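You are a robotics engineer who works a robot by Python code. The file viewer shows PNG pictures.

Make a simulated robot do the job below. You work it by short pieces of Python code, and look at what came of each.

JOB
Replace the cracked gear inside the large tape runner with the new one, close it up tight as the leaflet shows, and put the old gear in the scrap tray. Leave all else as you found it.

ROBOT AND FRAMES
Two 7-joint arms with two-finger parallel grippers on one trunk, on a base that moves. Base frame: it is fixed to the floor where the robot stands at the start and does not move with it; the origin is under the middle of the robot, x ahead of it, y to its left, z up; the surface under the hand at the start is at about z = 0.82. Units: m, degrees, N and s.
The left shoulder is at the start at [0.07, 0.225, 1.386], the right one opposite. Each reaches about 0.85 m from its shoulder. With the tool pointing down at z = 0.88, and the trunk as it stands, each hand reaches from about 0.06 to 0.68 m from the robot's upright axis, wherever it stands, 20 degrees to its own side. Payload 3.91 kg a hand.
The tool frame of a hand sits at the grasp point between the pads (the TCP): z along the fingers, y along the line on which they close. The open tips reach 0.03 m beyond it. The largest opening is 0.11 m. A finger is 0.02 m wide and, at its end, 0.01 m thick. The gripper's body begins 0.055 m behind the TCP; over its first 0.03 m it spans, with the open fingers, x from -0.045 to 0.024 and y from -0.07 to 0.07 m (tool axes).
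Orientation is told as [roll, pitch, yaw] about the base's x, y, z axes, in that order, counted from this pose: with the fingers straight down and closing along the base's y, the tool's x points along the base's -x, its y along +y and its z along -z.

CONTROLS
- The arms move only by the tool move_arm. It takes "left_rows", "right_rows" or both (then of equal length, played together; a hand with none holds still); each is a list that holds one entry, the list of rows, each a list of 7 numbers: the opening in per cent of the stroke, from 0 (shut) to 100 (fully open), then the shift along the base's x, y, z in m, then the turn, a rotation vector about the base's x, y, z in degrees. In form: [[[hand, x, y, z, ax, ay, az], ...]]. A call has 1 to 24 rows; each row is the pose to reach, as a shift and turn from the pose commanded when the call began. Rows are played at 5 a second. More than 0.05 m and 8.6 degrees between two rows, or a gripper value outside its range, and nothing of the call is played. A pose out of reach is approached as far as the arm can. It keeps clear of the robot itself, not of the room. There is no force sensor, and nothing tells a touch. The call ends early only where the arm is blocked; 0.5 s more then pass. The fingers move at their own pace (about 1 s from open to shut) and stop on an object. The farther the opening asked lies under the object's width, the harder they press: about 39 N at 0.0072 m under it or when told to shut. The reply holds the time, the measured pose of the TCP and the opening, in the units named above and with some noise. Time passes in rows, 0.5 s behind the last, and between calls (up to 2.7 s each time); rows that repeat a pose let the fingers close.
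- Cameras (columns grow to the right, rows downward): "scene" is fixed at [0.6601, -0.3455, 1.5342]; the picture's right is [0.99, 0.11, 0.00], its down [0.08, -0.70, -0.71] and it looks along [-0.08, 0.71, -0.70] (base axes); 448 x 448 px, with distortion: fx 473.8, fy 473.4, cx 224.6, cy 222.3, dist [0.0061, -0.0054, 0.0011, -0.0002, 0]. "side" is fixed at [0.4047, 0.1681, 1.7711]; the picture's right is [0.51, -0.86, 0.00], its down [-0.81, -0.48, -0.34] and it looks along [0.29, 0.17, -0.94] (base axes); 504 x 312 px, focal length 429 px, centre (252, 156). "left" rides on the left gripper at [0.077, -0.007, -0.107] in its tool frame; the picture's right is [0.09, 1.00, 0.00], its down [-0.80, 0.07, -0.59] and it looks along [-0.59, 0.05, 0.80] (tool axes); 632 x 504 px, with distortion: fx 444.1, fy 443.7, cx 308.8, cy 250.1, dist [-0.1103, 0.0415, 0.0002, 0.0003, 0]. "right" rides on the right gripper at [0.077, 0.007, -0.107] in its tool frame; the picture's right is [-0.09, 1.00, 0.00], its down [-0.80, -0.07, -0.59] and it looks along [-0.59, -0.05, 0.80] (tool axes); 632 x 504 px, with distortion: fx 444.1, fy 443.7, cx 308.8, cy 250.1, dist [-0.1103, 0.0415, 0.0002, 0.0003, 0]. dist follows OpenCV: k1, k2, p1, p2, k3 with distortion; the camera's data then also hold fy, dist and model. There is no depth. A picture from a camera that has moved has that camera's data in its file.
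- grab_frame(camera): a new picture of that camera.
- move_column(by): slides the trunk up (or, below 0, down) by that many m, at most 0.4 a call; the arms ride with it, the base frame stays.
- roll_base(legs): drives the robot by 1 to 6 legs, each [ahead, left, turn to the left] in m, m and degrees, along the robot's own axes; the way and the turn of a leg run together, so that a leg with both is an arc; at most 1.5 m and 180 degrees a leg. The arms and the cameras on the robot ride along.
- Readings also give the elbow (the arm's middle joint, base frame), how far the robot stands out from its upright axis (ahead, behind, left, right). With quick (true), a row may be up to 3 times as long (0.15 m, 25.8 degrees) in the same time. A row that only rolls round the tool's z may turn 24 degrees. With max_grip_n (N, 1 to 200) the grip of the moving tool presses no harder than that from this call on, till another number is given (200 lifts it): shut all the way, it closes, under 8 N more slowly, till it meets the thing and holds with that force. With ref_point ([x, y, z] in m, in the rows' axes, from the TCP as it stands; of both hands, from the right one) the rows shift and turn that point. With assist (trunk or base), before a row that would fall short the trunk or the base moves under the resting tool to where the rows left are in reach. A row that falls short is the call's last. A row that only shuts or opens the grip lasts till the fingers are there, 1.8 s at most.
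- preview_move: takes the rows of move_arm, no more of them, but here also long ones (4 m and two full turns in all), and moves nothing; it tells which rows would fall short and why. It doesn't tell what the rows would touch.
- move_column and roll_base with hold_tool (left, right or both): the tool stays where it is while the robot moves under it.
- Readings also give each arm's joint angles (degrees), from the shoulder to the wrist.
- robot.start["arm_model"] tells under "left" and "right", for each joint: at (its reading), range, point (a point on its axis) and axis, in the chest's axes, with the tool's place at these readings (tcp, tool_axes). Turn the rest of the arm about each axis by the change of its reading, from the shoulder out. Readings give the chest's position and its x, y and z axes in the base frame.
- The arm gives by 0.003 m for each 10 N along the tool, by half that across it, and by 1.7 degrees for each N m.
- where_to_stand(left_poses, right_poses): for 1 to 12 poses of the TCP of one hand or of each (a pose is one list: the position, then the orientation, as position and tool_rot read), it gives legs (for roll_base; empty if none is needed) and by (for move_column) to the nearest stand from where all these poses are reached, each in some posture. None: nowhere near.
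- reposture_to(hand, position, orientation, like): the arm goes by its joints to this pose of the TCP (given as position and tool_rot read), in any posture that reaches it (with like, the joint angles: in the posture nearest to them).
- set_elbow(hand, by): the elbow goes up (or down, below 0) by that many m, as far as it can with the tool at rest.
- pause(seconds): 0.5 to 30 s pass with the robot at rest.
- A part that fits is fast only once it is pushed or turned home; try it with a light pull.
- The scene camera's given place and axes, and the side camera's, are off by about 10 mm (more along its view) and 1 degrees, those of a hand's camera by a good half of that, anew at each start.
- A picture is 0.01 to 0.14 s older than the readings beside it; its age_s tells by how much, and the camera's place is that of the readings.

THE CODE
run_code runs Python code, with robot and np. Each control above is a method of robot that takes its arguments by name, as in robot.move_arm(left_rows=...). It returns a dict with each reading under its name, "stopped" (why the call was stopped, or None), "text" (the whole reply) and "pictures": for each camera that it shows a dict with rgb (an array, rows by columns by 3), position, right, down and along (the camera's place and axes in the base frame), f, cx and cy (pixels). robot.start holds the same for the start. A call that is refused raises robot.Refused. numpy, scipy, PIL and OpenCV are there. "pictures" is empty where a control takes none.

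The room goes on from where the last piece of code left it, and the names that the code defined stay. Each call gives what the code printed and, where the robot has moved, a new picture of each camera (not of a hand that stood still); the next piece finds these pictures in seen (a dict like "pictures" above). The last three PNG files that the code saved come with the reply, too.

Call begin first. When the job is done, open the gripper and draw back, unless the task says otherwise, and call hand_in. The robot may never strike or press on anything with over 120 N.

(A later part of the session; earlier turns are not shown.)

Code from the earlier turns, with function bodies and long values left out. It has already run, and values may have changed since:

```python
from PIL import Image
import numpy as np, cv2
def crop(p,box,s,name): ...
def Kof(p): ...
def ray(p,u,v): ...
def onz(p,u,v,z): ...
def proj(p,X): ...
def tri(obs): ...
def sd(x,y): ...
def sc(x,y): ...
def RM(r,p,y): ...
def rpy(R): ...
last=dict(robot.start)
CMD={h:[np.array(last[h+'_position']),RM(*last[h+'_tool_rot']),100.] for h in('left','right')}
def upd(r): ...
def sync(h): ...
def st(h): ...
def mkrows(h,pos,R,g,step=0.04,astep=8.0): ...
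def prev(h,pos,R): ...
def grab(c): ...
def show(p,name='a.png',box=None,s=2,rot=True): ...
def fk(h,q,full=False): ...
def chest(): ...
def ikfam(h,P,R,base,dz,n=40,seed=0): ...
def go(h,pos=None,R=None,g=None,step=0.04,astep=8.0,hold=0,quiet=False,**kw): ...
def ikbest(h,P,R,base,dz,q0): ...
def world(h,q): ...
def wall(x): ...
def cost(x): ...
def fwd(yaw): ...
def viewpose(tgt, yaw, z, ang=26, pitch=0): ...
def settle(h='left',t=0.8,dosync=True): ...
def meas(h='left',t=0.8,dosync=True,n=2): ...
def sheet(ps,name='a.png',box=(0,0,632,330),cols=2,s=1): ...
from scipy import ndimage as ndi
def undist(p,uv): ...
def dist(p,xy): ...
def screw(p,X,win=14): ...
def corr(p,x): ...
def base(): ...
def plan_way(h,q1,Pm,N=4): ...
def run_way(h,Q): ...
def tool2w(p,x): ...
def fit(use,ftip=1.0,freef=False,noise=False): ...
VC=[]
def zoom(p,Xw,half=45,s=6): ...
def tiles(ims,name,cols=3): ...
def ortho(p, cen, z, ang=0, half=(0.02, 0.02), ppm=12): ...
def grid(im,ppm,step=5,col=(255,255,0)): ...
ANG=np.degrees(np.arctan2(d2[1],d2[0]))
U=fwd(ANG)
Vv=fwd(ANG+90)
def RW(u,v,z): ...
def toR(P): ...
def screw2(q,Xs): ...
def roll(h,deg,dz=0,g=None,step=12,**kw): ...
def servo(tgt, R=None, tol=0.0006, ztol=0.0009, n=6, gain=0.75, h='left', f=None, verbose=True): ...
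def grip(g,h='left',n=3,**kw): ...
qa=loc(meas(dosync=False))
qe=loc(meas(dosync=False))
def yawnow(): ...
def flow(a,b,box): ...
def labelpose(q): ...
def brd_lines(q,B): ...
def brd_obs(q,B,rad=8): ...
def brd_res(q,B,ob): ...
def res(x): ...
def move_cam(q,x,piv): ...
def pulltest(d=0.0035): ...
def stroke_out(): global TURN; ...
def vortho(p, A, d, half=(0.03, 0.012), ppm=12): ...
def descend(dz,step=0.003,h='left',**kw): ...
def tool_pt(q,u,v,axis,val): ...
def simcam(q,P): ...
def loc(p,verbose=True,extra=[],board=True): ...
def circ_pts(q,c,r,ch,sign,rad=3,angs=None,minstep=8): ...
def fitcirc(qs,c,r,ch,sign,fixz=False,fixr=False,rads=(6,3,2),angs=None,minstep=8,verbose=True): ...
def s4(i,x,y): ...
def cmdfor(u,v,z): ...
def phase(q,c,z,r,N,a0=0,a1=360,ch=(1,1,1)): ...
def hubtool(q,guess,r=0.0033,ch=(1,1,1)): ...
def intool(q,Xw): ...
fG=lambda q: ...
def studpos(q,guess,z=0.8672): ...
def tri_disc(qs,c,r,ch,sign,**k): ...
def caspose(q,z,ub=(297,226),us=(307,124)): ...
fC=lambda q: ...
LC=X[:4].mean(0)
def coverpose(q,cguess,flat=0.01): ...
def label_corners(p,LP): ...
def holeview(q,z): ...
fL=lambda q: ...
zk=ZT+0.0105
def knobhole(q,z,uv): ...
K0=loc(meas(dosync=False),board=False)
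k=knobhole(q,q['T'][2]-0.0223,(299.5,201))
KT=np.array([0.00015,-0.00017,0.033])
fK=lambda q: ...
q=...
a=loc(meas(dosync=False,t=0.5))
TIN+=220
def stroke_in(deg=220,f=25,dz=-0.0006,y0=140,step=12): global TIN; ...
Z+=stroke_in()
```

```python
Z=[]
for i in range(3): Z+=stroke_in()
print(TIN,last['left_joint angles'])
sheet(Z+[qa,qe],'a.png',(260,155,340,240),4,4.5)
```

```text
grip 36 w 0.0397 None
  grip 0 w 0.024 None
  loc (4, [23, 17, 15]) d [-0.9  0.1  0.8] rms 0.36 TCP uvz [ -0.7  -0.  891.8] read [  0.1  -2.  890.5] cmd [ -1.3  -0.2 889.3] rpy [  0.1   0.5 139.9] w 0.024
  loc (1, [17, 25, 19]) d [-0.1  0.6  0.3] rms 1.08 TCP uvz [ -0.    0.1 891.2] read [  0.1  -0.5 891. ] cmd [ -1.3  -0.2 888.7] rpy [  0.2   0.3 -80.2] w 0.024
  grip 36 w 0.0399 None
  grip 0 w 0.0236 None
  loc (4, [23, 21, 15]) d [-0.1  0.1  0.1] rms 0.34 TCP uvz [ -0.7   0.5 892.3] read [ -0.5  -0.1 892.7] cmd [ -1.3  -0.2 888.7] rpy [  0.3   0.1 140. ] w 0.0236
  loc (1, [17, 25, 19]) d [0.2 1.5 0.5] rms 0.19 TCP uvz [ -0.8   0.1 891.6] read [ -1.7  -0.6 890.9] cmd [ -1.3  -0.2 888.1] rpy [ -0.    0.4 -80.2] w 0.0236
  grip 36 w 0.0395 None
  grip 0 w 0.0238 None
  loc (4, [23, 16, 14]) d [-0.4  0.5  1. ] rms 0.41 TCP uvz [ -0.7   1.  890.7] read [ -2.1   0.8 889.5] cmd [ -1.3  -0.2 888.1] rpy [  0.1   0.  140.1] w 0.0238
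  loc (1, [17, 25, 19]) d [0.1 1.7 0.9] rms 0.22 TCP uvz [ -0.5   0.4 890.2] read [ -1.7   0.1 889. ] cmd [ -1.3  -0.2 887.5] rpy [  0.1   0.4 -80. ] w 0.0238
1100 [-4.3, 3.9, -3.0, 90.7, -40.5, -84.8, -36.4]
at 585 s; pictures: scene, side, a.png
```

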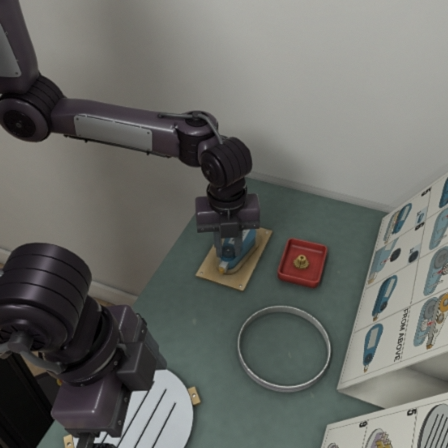

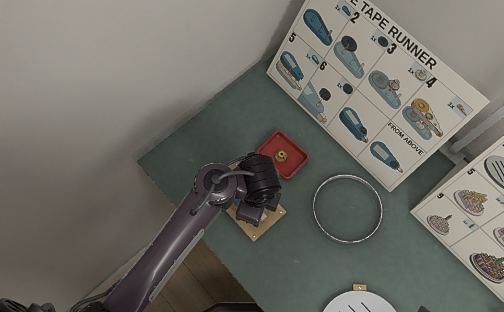

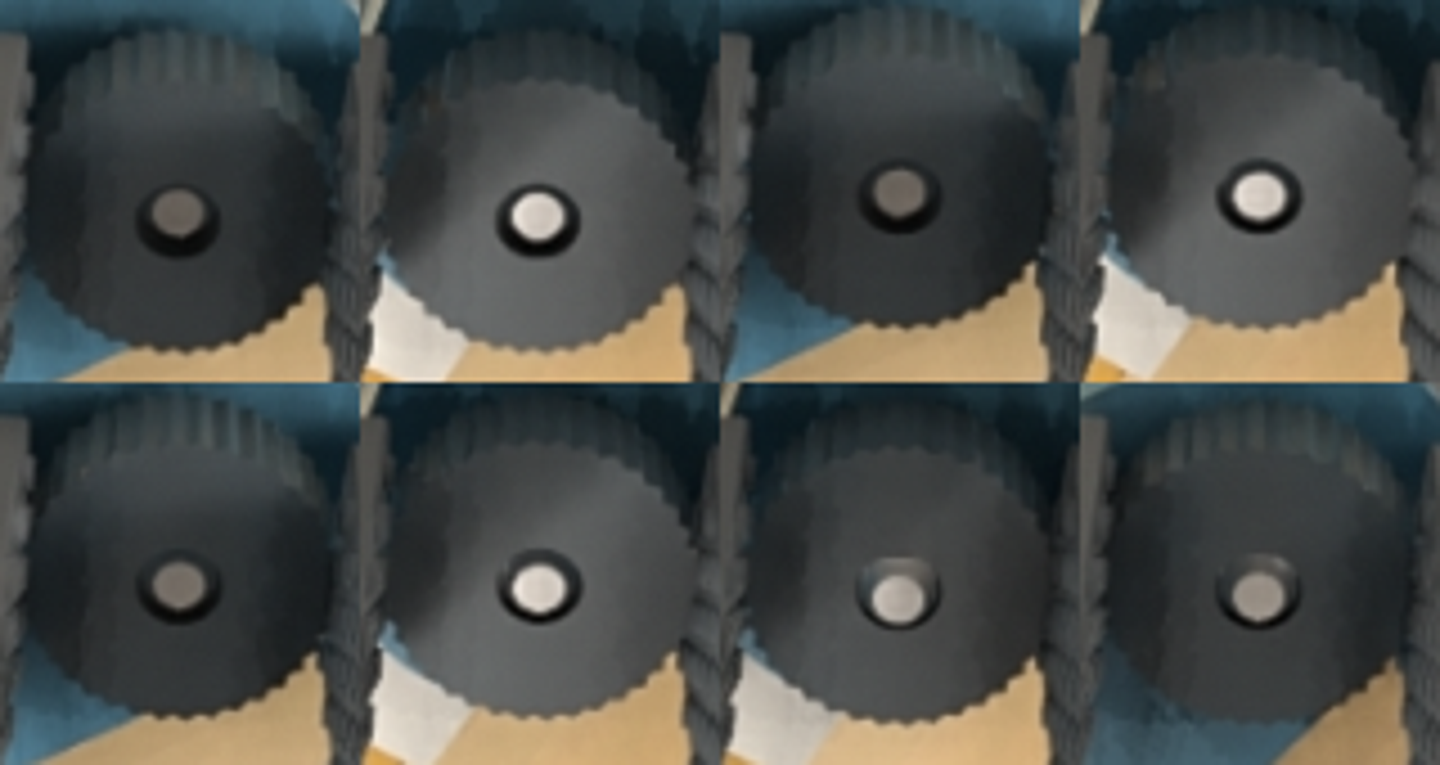

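```python
Z=stroke_in(); print(TIN)
grip(45); descend(0.028,0.008)
W=[]
for yaw,z in [(-18,0.915),(ANG,0.915),(150,0.915)]:
    P,R=viewpose(RW(0.035,0,0.85),yaw,z,27); go('left',P,R,g=100,quiet=True); W.append(loc(meas(dosync=False))); coverpose(W[-1],LC,0.05)
sheet(Z+[qa],'a.png',(260,155,340,240),4,4.5)
Image.fromarray(np.vstack([grid(ortho(q,RW(0.04,0,0),0.8363,ANG,(0.065,0.038),8),8) for q in (W[0],W[2])])).save('b.png')
Image.fromarray(np.vstack([grid(ortho(q,RW(0.04,0,0),0.8363,ANG,(0.065,0.038),8),8) for q in (VC[1],W[1])])).save('c.png')
```

```text
grip 36 w 0.0397 None
  grip 0 w 0.0241 None
  loc (4, [23, 15, 14]) d [-0.4  0.4  1.5] rms 0.34 TCP uvz [ -0.3   0.3 890.6] read [  0.   -0.8 889.3] cmd [ -1.3  -0.2 887.4] rpy [  0.3   0.2 139.9] w 0.0241
  loc (1, [17, 26, 19]) d [0.5 1.5 0.7] rms 0.69 TCP uvz [ -0.2   0.2 890.2] read [ -1.    0.1 889.2] cmd [ -1.3  -0.2 886.8] rpy [ -0.1   0.5 -80. ] w 0.0241
1320
  grip 45 w 0.0499 None
  loc (3, [14, 20, 30]) d [-0.3 -0.2  0.9] rms 0.22 TCP uvz [ 42.6  10.2 917.1] read [ 44.3   9.8 915.4] cmd [ 42.1  10.5 915. ] rpy [ -0.3   0.4 -18. ] w 0.1099
  label uvz [ 53.79  -1.01 855.34] tilt u,v, yaw [ 0.16  0.36 -0.99] in tool [-11.5   11.64  61.58] rms 0.18
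  loc (2, [19, 34, 36]) d [-0.3 -0.4 -0.2] rms 0.21 TCP uvz [ 24.7   7.8 917.4] read [ 24.6   7.1 917.4] cmd [ 24.4   7.  915. ] rpy [ 0.1  0.2 72.7] w 0.1099
  label uvz [ 53.76  -0.86 855.5 ] tilt u,v, yaw [ 0.18  0.08 -0.86] in tool [-29.32  -8.66  61.84] rms 0.6
  loc (4, [18, 14, 36]) d [-1.2 -0.9  1.1] rms 0.29 TCP uvz [ 25.8  -8.9 917.1] read [ 27.9 -10.1 915.8] cmd [ 25.8  -8.8 915. ] rpy [ -0.   -0.  149.8] w 0.1099
  label uvz [ 53.71  -0.66 855.05] tilt u,v, yaw [ 0.17 -0.41 -1.03] in tool [-14.24 -25.37  62.09] rms 0.28
at 608 s; pictures: scene, left, side, a.png, b.png, c.png
```

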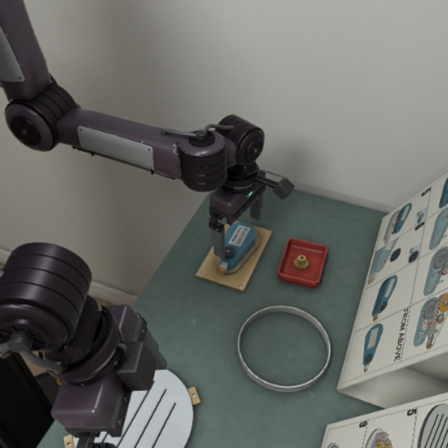

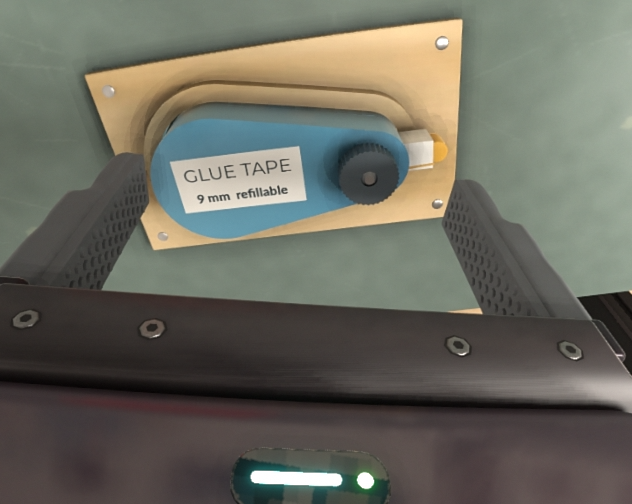

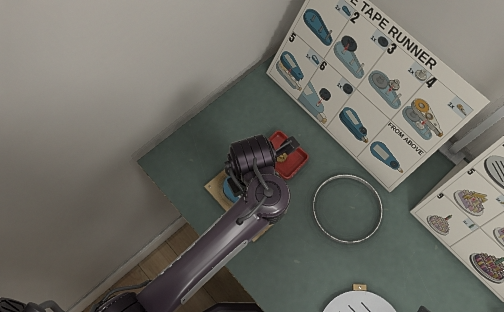

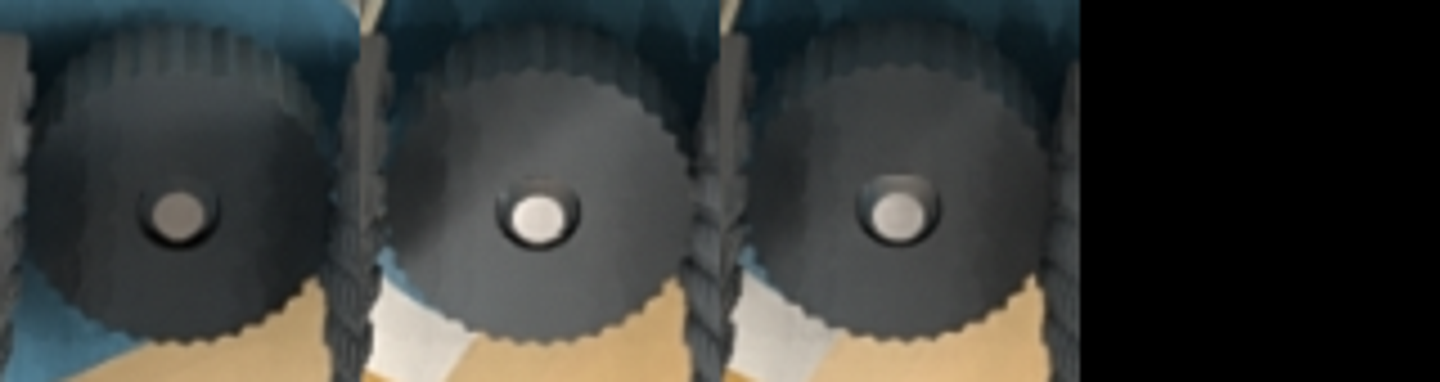

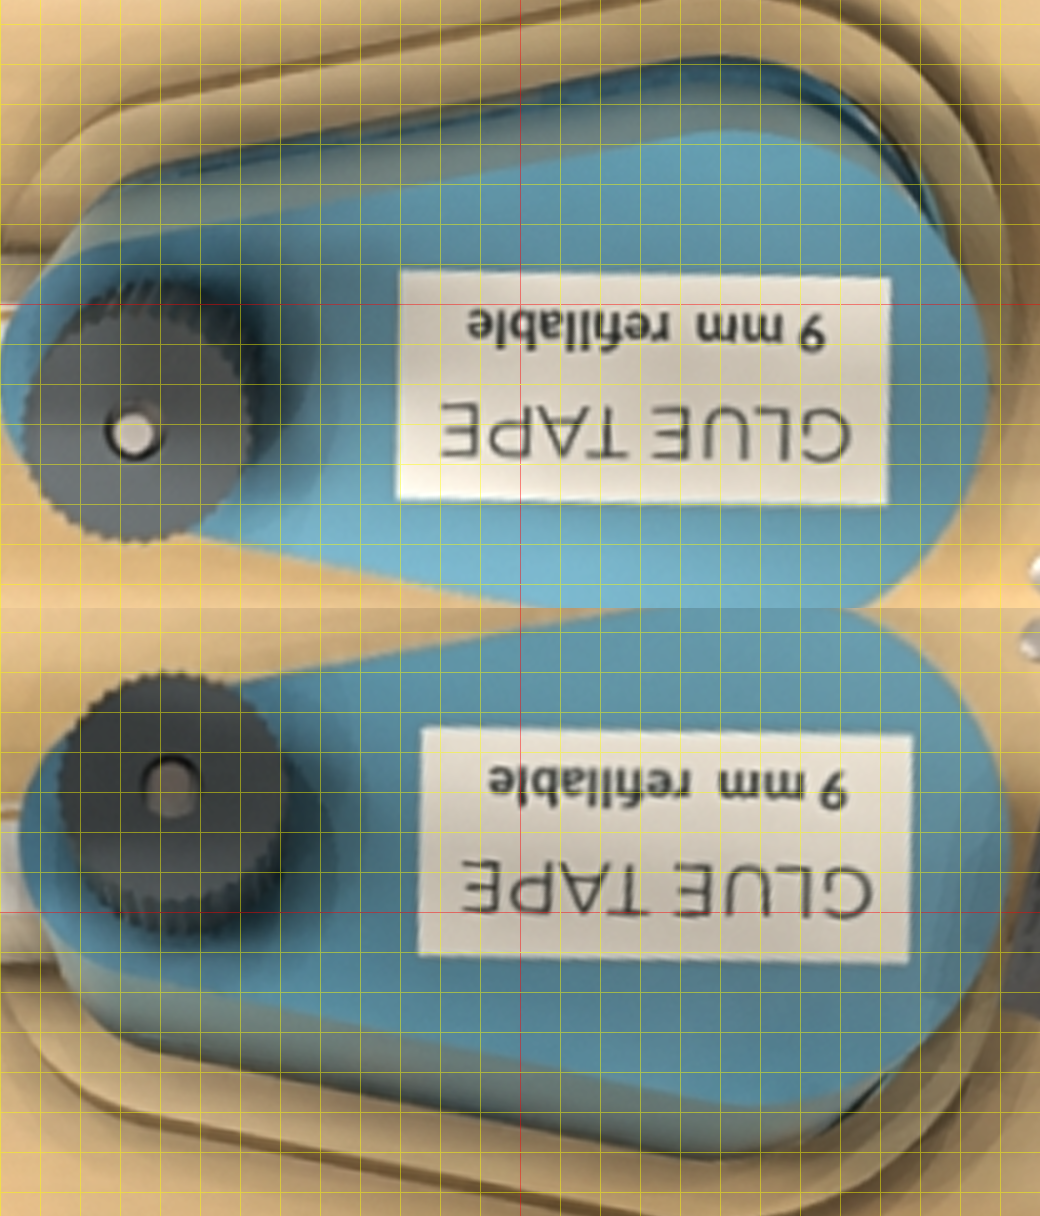

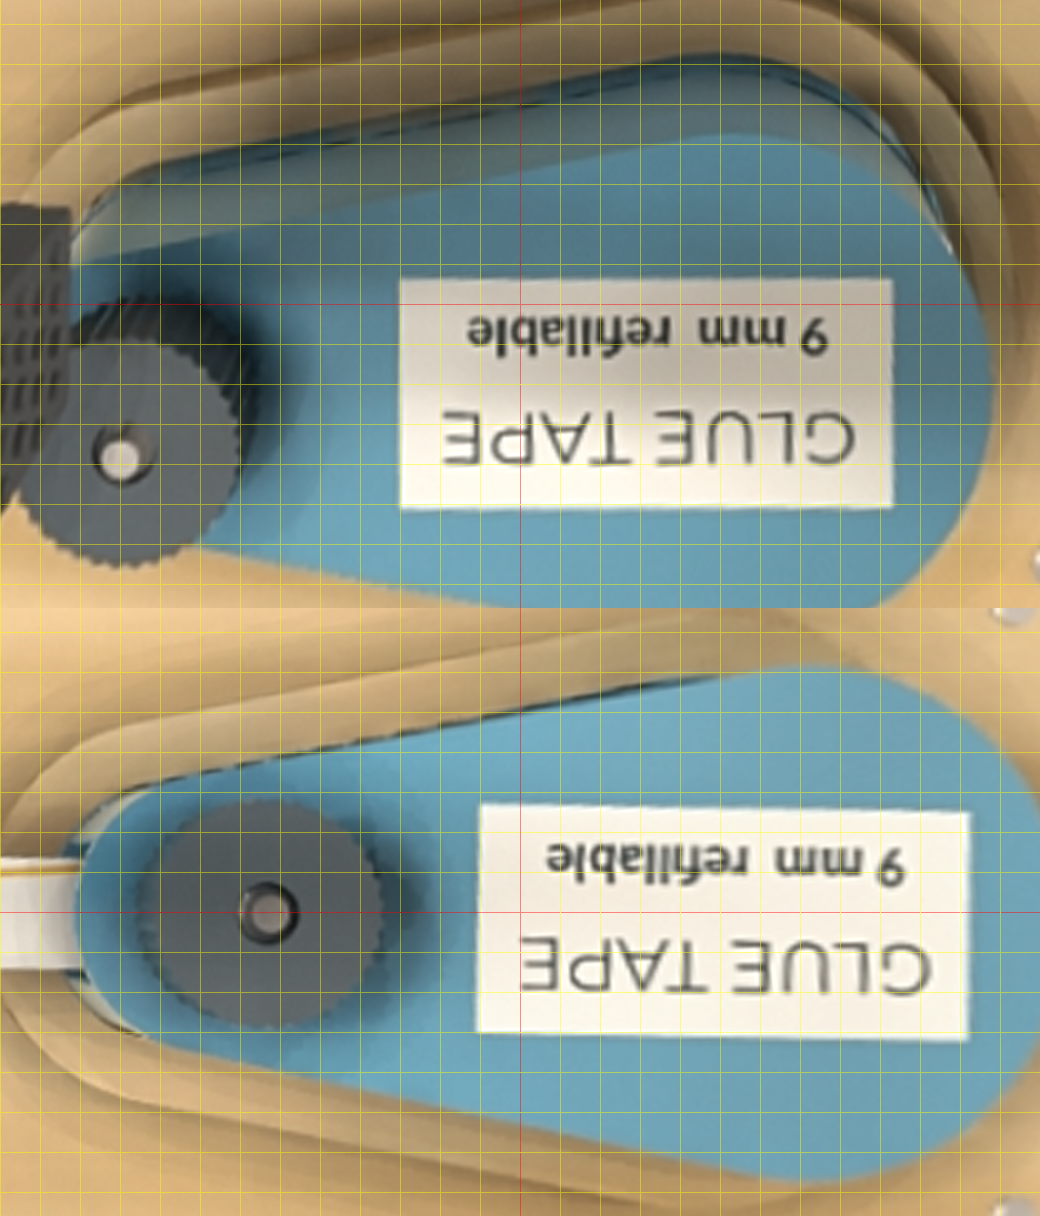

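```python
go('left',cmdfor(0.063,-0.0005,0.905),RM(0,0,ANG-0.8),g=70,quiet=True)
go('left',cmdfor(0.063,-0.0005,0.871),quiet=True,step=0.008); q=loc(meas(dosync=False))
q=servo(RW(0.063,-0.0004,0.8648),tol=0.0006,ztol=0.0005,n=4,gain=0.8); coverpose(q,LC,0.05)
grip(0,max_grip_n=10); q=loc(meas(dosync=False)); coverpose(q,LC,0.05)
grip(70); q=loc(meas(dosync=False)); coverpose(q,LC,0.05)
descend(0.05,0.01)
W=[]
for yaw,z in [(-18,0.915),(150,0.915)]:
    P,R=viewpose(RW(0.035,0,0.85),yaw,z,27); go('left',P,R,g=100,quiet=True); W.append(loc(meas(dosync=False))); coverpose(W[-1],LC,0.05)
Image.fromarray(np.vstack([grid(ortho(q,RW(0.04,0,0),0.8363,ANG,(0.065,0.038),8),8) for q in W])).save('b.png')
```

```text
loc (2, [20, 17, 22]) d [-1.1  0.1  1.3] rms 0.78 TCP uvz [ 61.4  -0.6 873.4] read [ 62.   -2.4 872.3] cmd [ 61.7  -0.9 869.3] rpy [ 0.2  0.2 72.2] w 0.0772
  servo it 2 n (2, [18, 14, 21]) err uvz [-0.04 -0.1  -0.12] TCP [ 63.   -0.5 864.7] cmd [ 63.   -1.3 861.3] [ 0.1  0.2 72.2] w 0.0772
  label uvz [ 53.92  -0.75 855.17] tilt u,v, yaw [-0.12 -0.05 -0.9 ] in tool [ 9.   -0.37  9.54] rms 0.39
  grip 0 w 0.0594 None
  loc (1, [16, 16, 17]) d [-0.3  0.3  0.6] rms 0.24 TCP uvz [ 63.2  -0.2 864.9] read [ 63.6  -1.  862.6] cmd [ 63.   -1.3 861.3] rpy [ 0.1  0.2 72.1] w 0.0594
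  label uvz [ 54.08  -0.15 855.6 ] tilt u,v, yaw [-0.21  0.   -0.4 ] in tool [ 9.12 -0.08  9.31] rms 0.47
  grip 70 w 0.077 None
  loc (2, [18, 15, 21]) d [-0.3  0.2  0.6] rms 0.38 TCP uvz [ 63.   -0.4 864.7] read [ 63.5  -1.2 862.5] cmd [ 63.   -1.3 861.3] rpy [ 0.2  0.2 72.1] w 0.077
  label uvz [ 54.1   -0.15 855.38] tilt u,v, yaw [-0.3   0.16 -0.44] in tool [8.92 0.13 9.36] rms 0.37
  loc (3, [14, 23, 32]) d [-0.5  0.2  1. ] rms 0.22 TCP uvz [ 42.9  10.8 917.3] read [ 43.4   9.7 916.3] cmd [ 42.1  10.5 915. ] rpy [  0.2   0.5 -18.1] w 0.1102
  label uvz [ 54.07  -0.47 855.24] tilt u,v, yaw [ 0.06  0.28 -0.5 ] in tool [-11.7   11.15  62.01] rms 0.38
  loc (4, [19, 14, 34]) d [-0.5 -0.4 -0.1] rms 0.32 TCP uvz [ 25.7  -7.9 917.6] read [ 26.3  -8.8 918. ] cmd [ 25.8  -8.8 915. ] rpy [  0.2   0.4 149.7] w 0.1102
  label uvz [ 53.98  -0.01 855.12] tilt u,v, yaw [ 0.11 -0.25 -0.51] in tool [-14.51 -26.    62.32] rms 0.17
at 631 s; pictures: scene, side, b.png
```

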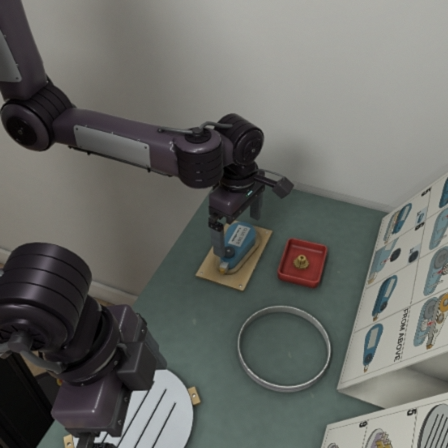

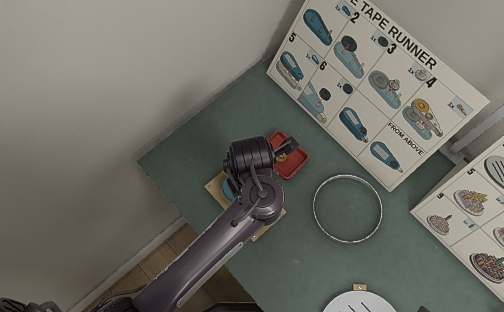

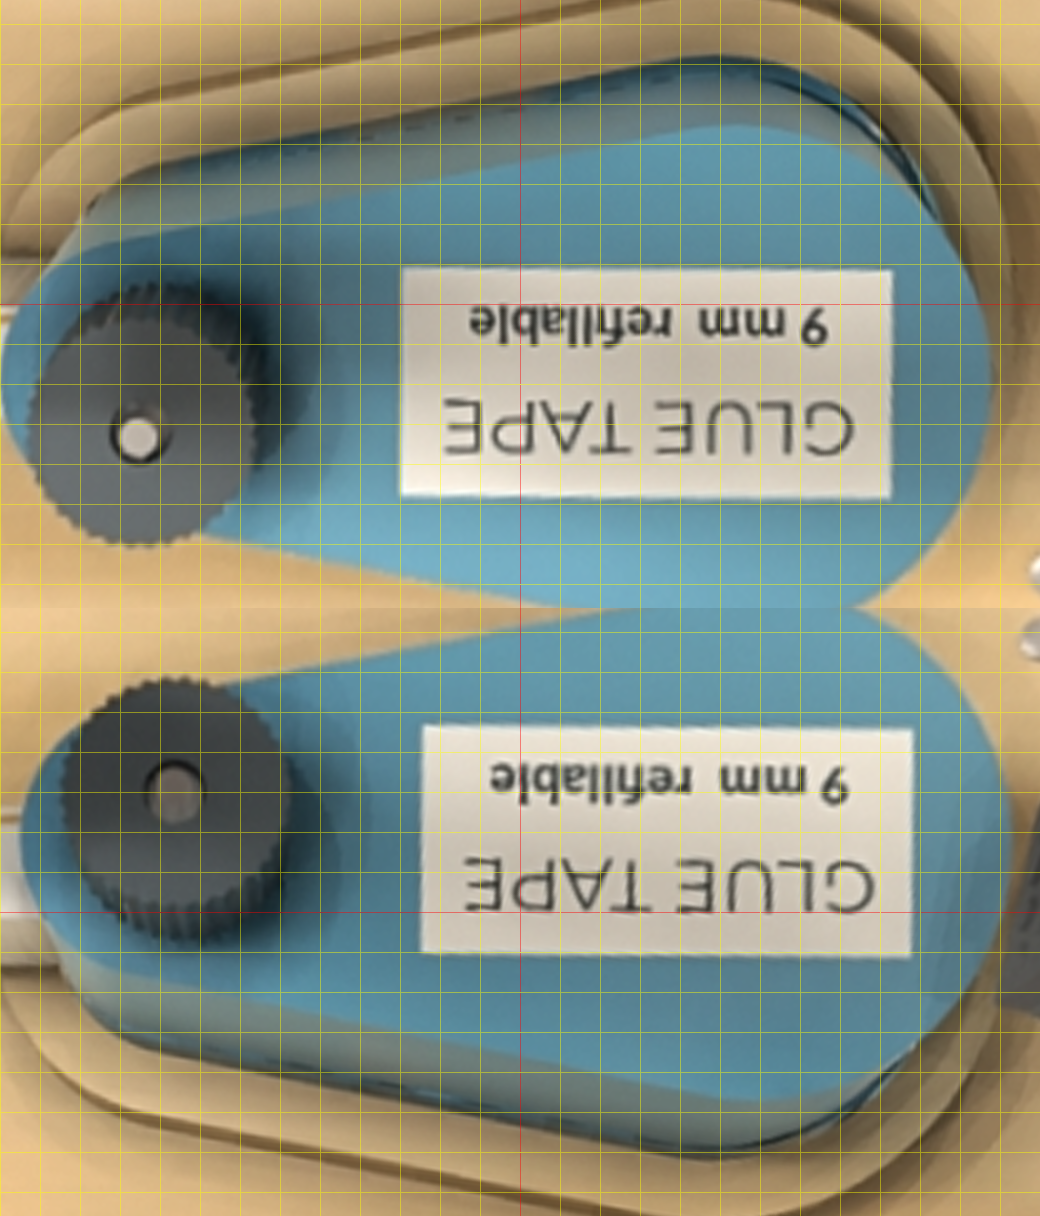

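```python
go('left',cmdfor(-0.0005,-0.0003,0.905),RM(0,0,140),g=38,quiet=True)
go('left',cmdfor(-0.0005,-0.0003,0.893),quiet=True,step=0.005)
q=servo(RW(-0.0005,-0.0003,0.8888),tol=0.0007,ztol=0.0006,n=4,gain=0.8)
grip(0,max_grip_n=30)
def knurl(q):
    c=q['T']+q['R']@np.array([0,0,0.0225]);y=rpy(q['R'])[2]-ANG
    r=phase(q,c,c[2]-0.005,0.012,[36,40],180+y-45,180+y+45)
    return [(n,a,round((ph-y)%(360/n),1)) for n,a,ph in r]
def tstep(d):
    global TIN
    if d: roll('left',-d,step=5); TIN+=d
    q=loc(meas(dosync=False,t=0.5),verbose=False)
    lag=(rpy(q['R'])[2]-yawnow()+180)%360-180
    print(TIN,'yaw',round(yawnow()),'lag',round(lag,2),'T',(toR(q['T'])*1000).round(1),'w',q['w'],knurl(q))
    return q,lag
Z=[tstep(0)[0]]
for i in range(9):
    q,lag=tstep(14); Z.append(q)
    if lag>0.6: break
sheet(Z,'a.png',(260,150,340,240),5,3.6)
```

```text
servo it 3 n (2, [23, 15, 17]) err uvz [-0.28  0.13 -0.17] TCP [ -0.8  -0.2 888.6] cmd [ -0.8  -0.9 886.5] [ -0.1   0.3 140.1] w 0.044
  grip 0 w 0.0233 None
1320 yaw 140 lag 0.15 T [ -0.6  -0.3 888.7] w 0.0233 [(36, 6.4, np.float64(6.2)), (40, 2.8, np.float64(4.0))]
1334 yaw 126 lag 0.17 T [ -0.1  -0.1 888.9] w 0.0233 [(36, 7.2, np.float64(5.9)), (40, 3.0, np.float64(4.6))]
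1348 yaw 112 lag -0.19 T [  0.1  -0.2 889.2] w 0.0233 [(36, 8.6, np.float64(5.8)), (40, 1.8, np.float64(5.3))]
1362 yaw 98 lag -0.07 T [  0.4   0.4 889.3] w 0.0233 [(36, 5.2, np.float64(5.9)), (40, 1.0, np.float64(6.4))]
1376 yaw 84 lag 0.16 T [  0.3   0.4 889.3] w 0.0233 [(36, 3.8, np.float64(6.5)), (40, 1.0, np.float64(7.4))]
1390 yaw 70 lag 0.1 T [  0.3  -0.2 888.9] w 0.0233 [(36, 2.3, np.float64(7.5)), (40, 0.6, np.float64(7.7))]
1404 yaw 56 lag 0.3 T [  0.1  -0.1 888.9] w 0.0233 [(36, 3.8, np.float64(9.6)), (40, 0.5, np.float64(8.1))]
1418 yaw 42 lag 0.27 T [  0.1  -0.1 889.2] w 0.0233 [(36, 5.4, np.float64(9.8)), (40, 1.3, np.float64(8.8))]
1432 yaw 28 lag -0.02 T [  0.    0.1 888.6] w 0.0233 [(36, 8.0, np.float64(0.1)), (40, 1.8, np.float64(0.7))]
1446 yaw 14 lag 0.33 T [  0.2   0.  889.3] w 0.0233 [(36, 7.0, np.float64(9.9)), (40, 1.8, np.float64(1.3))]
at 654 s; pictures: scene, left, side, a.png
```

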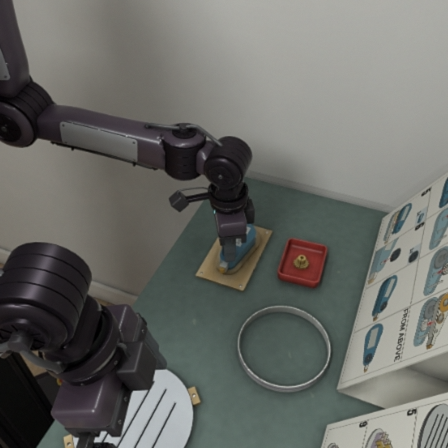

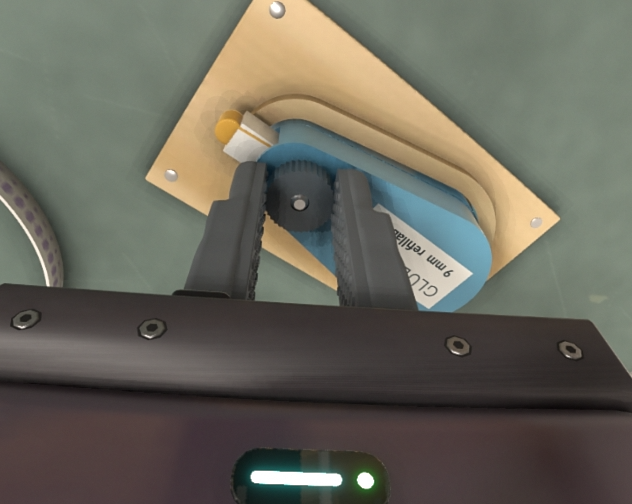

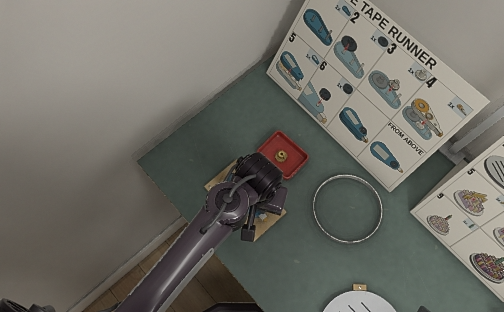

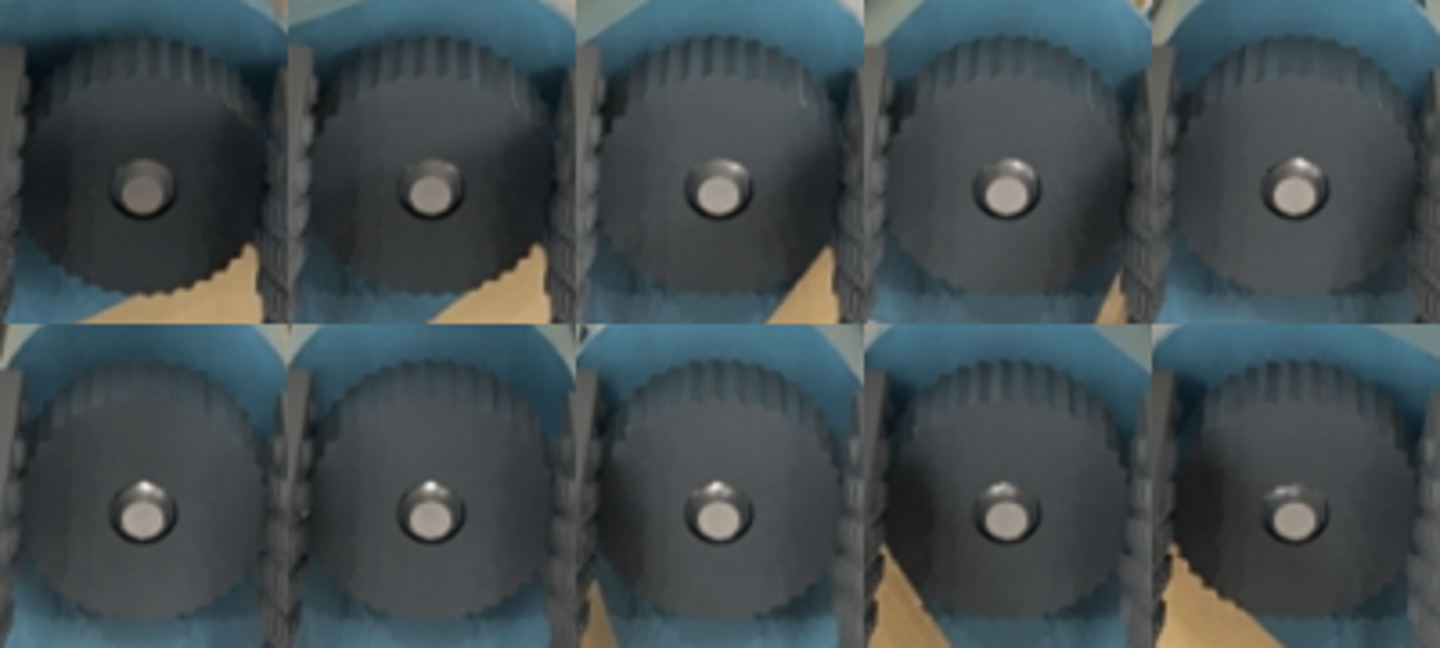

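```python
Z=[Z[-1]]
for i in range(7):
    q,lag=tstep(13); Z.append(q)
    if lag>0.7: break
sheet(Z,'a.png',(260,150,340,240),4,4.5)
```

```text
1459 yaw 1 lag 0.23 T [  0.2  -0.4 889.6] w 0.0235 [(36, 6.9, np.float64(0.1)), (40, 2.2, np.float64(2.5))]
1472 yaw -12 lag 0.63 T [  0.1  -0.2 889.2] w 0.0235 [(36, 5.4, np.float64(10.0)), (40, 3.8, np.float64(2.5))]
1485 yaw -25 lag 0.44 T [  0.1  -0.5 889.3] w 0.0235 [(36, 3.8, np.float64(9.9)), (40, 2.5, np.float64(3.0))]
1498 yaw -38 lag 0.33 T [ -0.1  -0.7 889.3] w 0.0235 [(36, 3.7, np.float64(8.4)), (40, 0.4, np.float64(2.6))]
1511 yaw -51 lag 0.49 T [  0.3  -0.2 889.4] w 0.0234 [(36, 3.3, np.float64(9.6)), (40, 1.0, np.float64(5.7))]
1524 yaw -64 lag 0.12 T [ -0.2  -0.3 889.5] w 0.024 [(36, 2.5, np.float64(1.0)), (40, 1.0, np.float64(6.9))]
1537 yaw -77 lag 0.47 T [ -0.7  -0.7 889.7] w 0.023 [(36, 5.3, np.float64(1.6)), (40, 2.0, np.float64(6.8))]
at 664 s; pictures: scene, left, side, a.png
```

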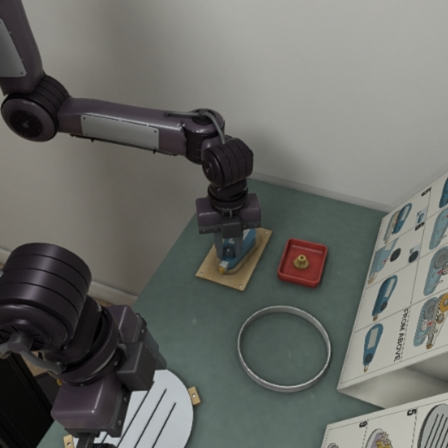

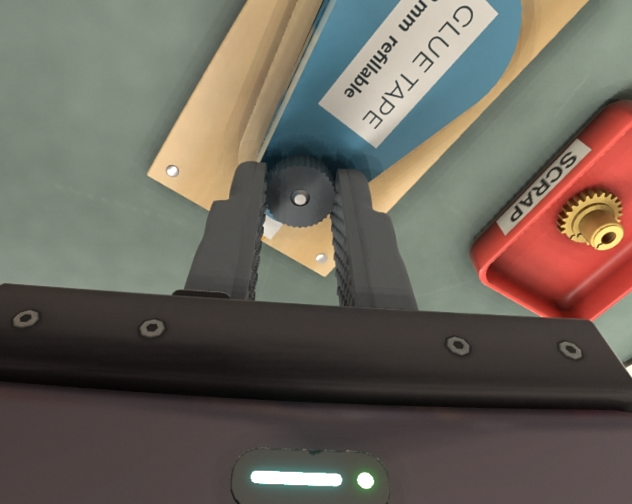

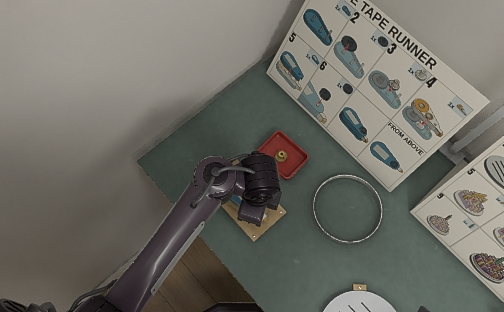

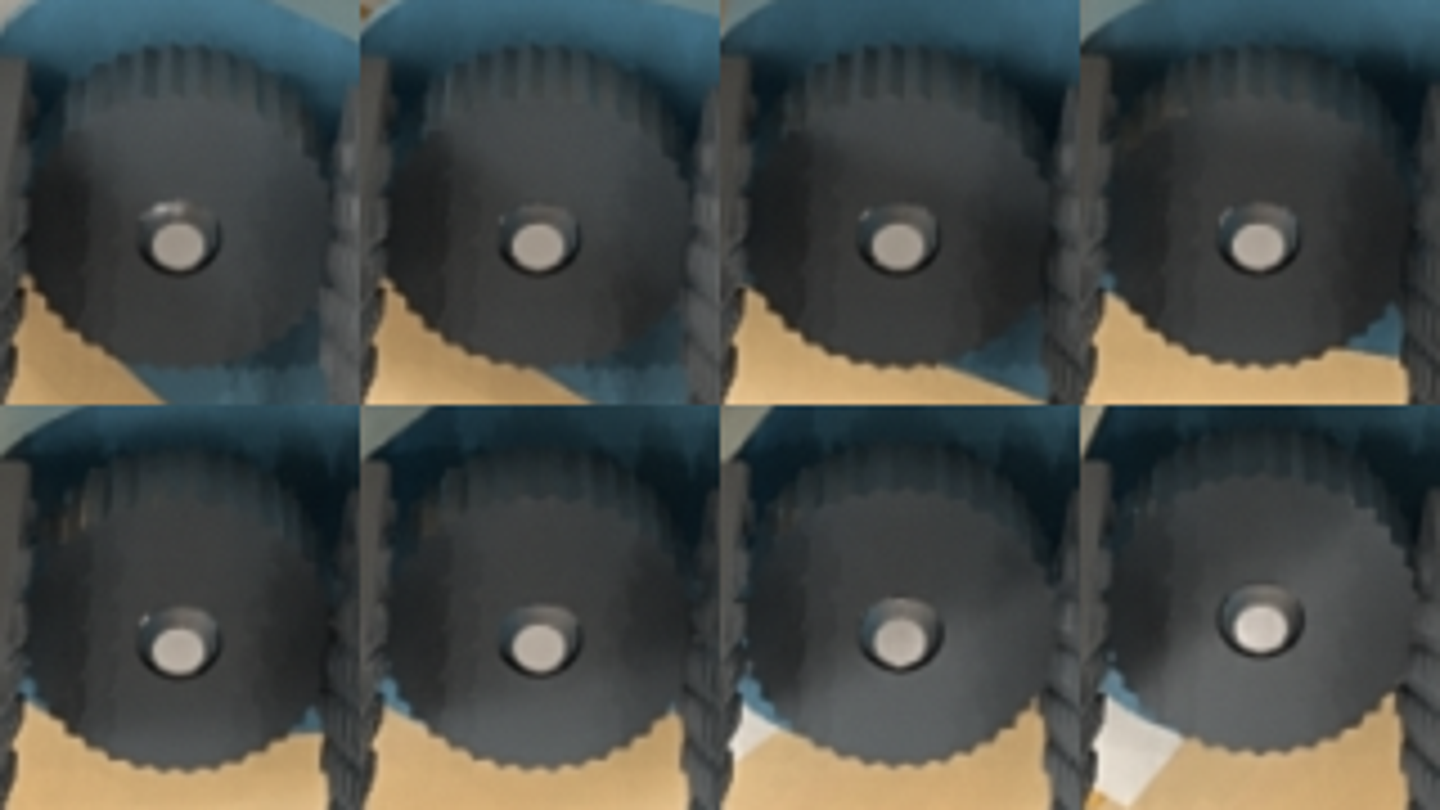

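```python
a=Z[-1]; grip(42); b=loc(meas(dosync=False))
descend(0.028,0.008)
W=[]
for yaw,z in [(-70,0.915),(-18,0.915),(ANG,0.912),(150,0.915)]:
    P,R=viewpose(RW(0.035,0,0.85),yaw,z,27); go('left',P,R,g=100,quiet=True); W.append(loc(meas(dosync=False))); coverpose(W[-1],LC,0.05)
sheet(W,'a.png',(60,0,560,310),2,1.5)
c0=RW(0,-0.0005,0)
tiles([ortho(q,c0,0.866,ANG,(0.016,0.016),11) for q in W]+[ortho(VC[i],RW(0,0,0),0.866,ANG,(0.016,0.016),11) for i in (2,12,6,7)],'b.png',4)
sheet([a,b],'c.png',(130,40,480,310),2,2)
```

```text
grip 42 w 0.0466 None
  loc (2, [17, 30, 19]) d [0.4 1.2 0.6] rms 1.16 TCP uvz [  0.6  -0.9 890. ] read [  0.1  -1.  889.9] cmd [ -0.8  -0.9 886.5] rpy [  0.1   0.1 -77.1] w 0.0466
  loc (2, [20, 7, 40]) d [-0.1  0.2 -0.2] rms 2.24 TCP uvz [ 47.8   0.8 916.9] read [ 49.    0.3 917.1] cmd [ 47.7   0.9 915. ] rpy [ -0.1   0.4 -70.2] w 0.1096
  label uvz [ 54.52  -0.8  854.94] tilt u,v, yaw [-0.04  0.17 -1.33] in tool [ 4.    5.49 61.98] rms 0.23
  loc (3, [14, 21, 31]) d [-0.9  0.4 -0.4] rms 0.21 TCP uvz [ 42.5  10.2 917.4] read [ 42.2   9.8 918. ] cmd [ 42.1  10.5 915. ] rpy [ -0.1   0.4 -17.9] w 0.1096
  label uvz [ 54.67  -0.66 855.36] tilt u,v, yaw [ 0.25  0.32 -1.39] in tool [-11.13  12.32  61.93] rms 0.3
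  loc (2, [17, 34, 36]) d [-0.4 -0.1  0.7] rms 0.2 TCP uvz [ 27.1   7.9 914.6] read [ 26.8   6.7 914.2] cmd [ 25.9   7.  912. ] rpy [-0.3  0.4 72.7] w 0.1096
  label uvz [ 54.81  -0.45 855.2 ] tilt u,v, yaw [ 0.22 -0.04 -1.3 ] in tool [-28.1   -8.06  59.23] rms 0.36
  loc (4, [19, 14, 35]) d [-0.2  0.  -0.1] rms 0.29 TCP uvz [ 26.6  -8.5 917.4] read [ 26.7  -8.6 917.1] cmd [ 25.8  -8.8 915. ] rpy [  0.3   0.4 150. ] w 0.1096
  label uvz [ 54.61  -0.25 855.05] tilt u,v, yaw [ 0.15 -0.42 -1.36] in tool [-14.64 -25.85  62.09] rms 0.22
at 679 s; pictures: scene, left, side, a.png, b.png, c.png
```

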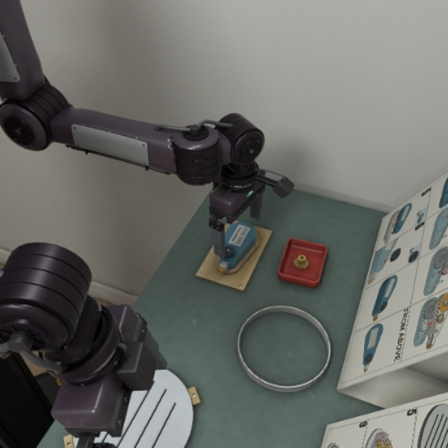

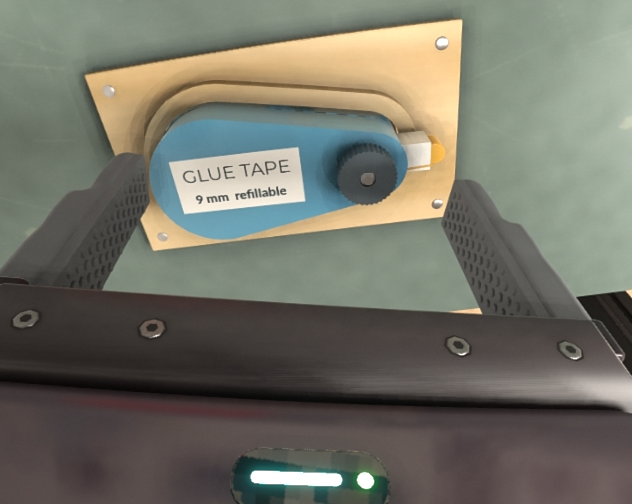

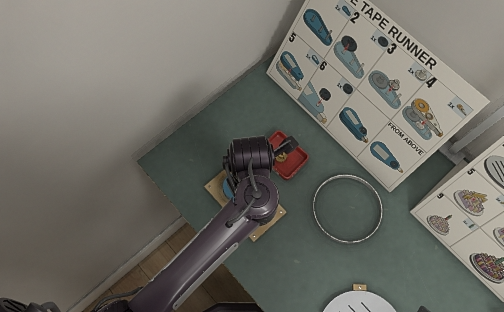

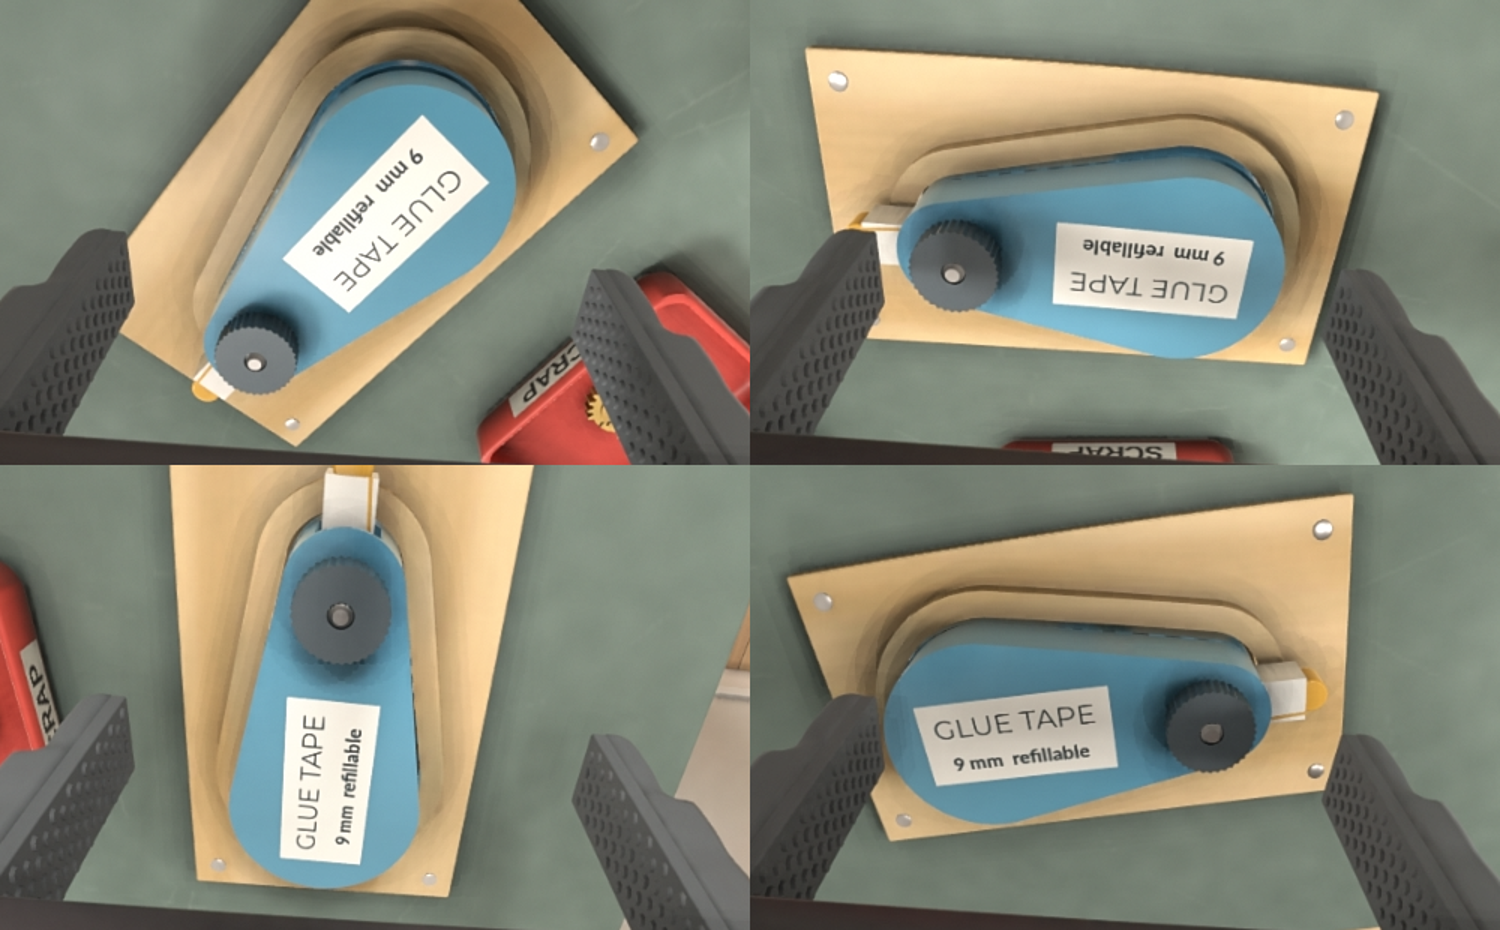

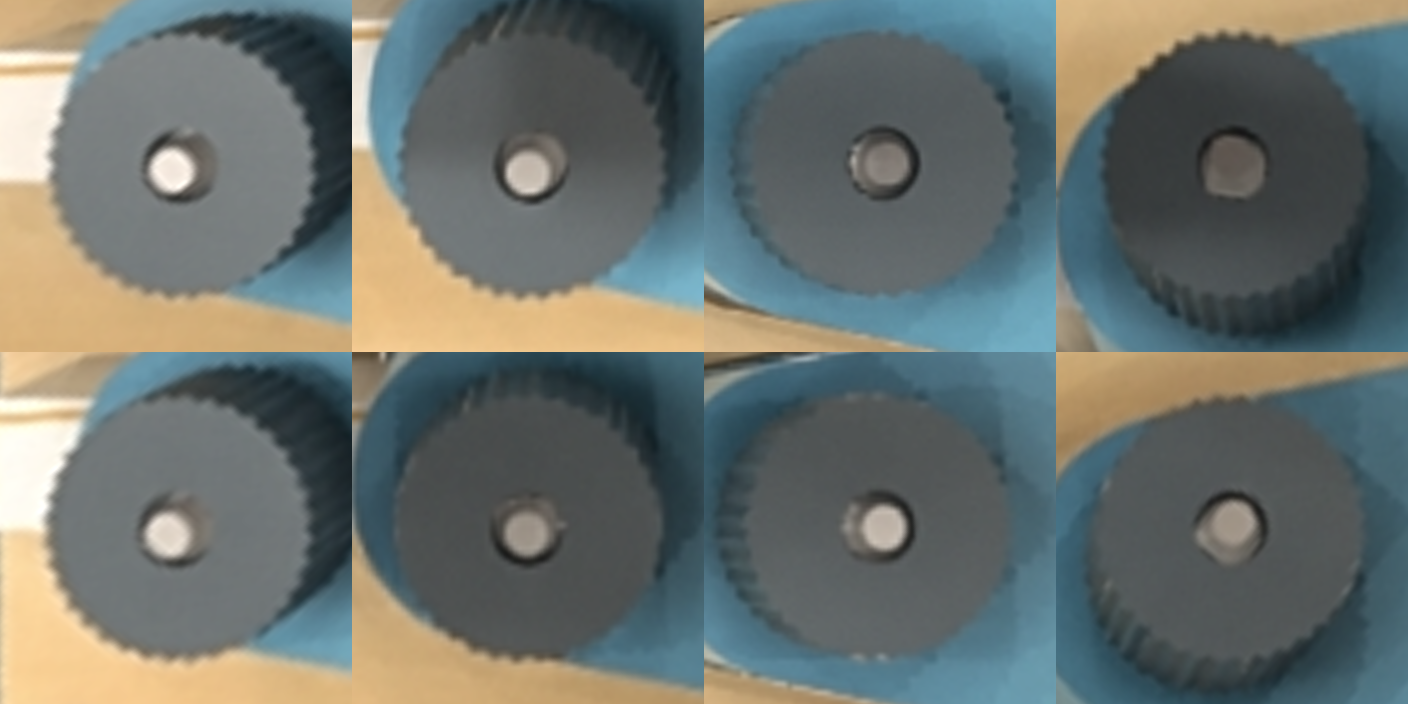

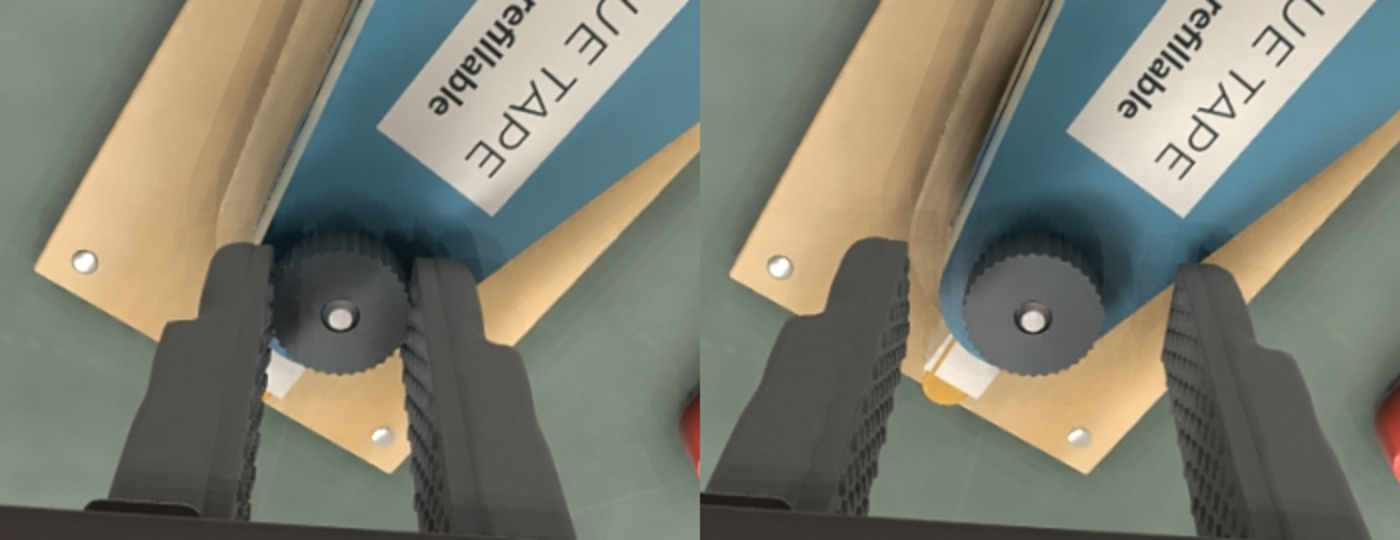

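```python
def rimphase(q,c,a0,a1):
    an=np.arange(a0,a1,0.5);rs=np.arange(0.0105,0.0135,0.0001)
    prof=[]
    for a in an:
        uv=proj(q,c+rs[:,None]*fwd(ANG+a));v=ndi.map_coordinates(q['rgb'][...,0].astype(np.float32),[uv[:,1],uv[:,0]],order=1)
        lo,hi=v[:4].mean(),v[-4:].mean();prof.append(((hi-v)/(hi-lo)).sum() if hi-lo>50 else np.nan)
    prof=np.array(prof);ok=np.isfinite(prof)
    if ok.sum()<40: return None
    t=np.radians(an[ok]);A=np.c_[np.cos(36*t),np.sin(36*t),np.ones(ok.sum()),t,t*t];x=np.linalg.lstsq(A,prof[ok],rcond=None)[0]
    return round(float(np.hypot(x[0],x[1])),2),round(float(np.degrees(np.arctan2(x[1],x[0]))/36%10),1)
for i,q in enumerate(Z+[b]):
    uv=(299.5,202.8) if i<6 else [(300.3,200.6),(300.4,197.8),(296.6,197.8)][i-6]
    c=onz(q,*uv,0.866);y=rpy(q['R'])[2]-ANG;r=rimphase(q,c,y-50,y+50)
    print(1446+13*min(i,7),'world phase',r,'in hand',None if r is None else round((r[1]-y)%10,1))
def topz(qs,c):
    return fitcirc(qs,c,0.0033,(1,1,1),-1,rads=(2,2),minstep=4)
print('now');topz(W,RW(0.0004,0.0006,0.866));print('start');topz([VC[i] for i in (2,12,6,7,5,8)],RW(0,0,0.866))
```

```text
1446 world phase (1.53, 7.9) in hand 6.3
1459 world phase (1.58, 5.4) in hand 6.9
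1472 world phase (1.7, 2.5) in hand 6.6
1485 world phase (1.19, 0.1) in hand 7.4
1498 world phase (1.42, 7.5) in hand 7.9
1511 world phase (1.24, 6.3) in hand 9.6
1524 world phase (1.46, 4.2) in hand 0.9
1537 world phase (1.39, 3.9) in hand 3.2
1537 world phase (1.35, 4.1) in hand 3.9
now
  circle uvz [  0.07   0.57 865.65] dia 5.49 mad 0.165 192
start
  circle uvz [ -0.08  -0.04 865.25] dia 5.4 mad 0.211 285
at 679 s; pictures: none, as the robot has not moved
```

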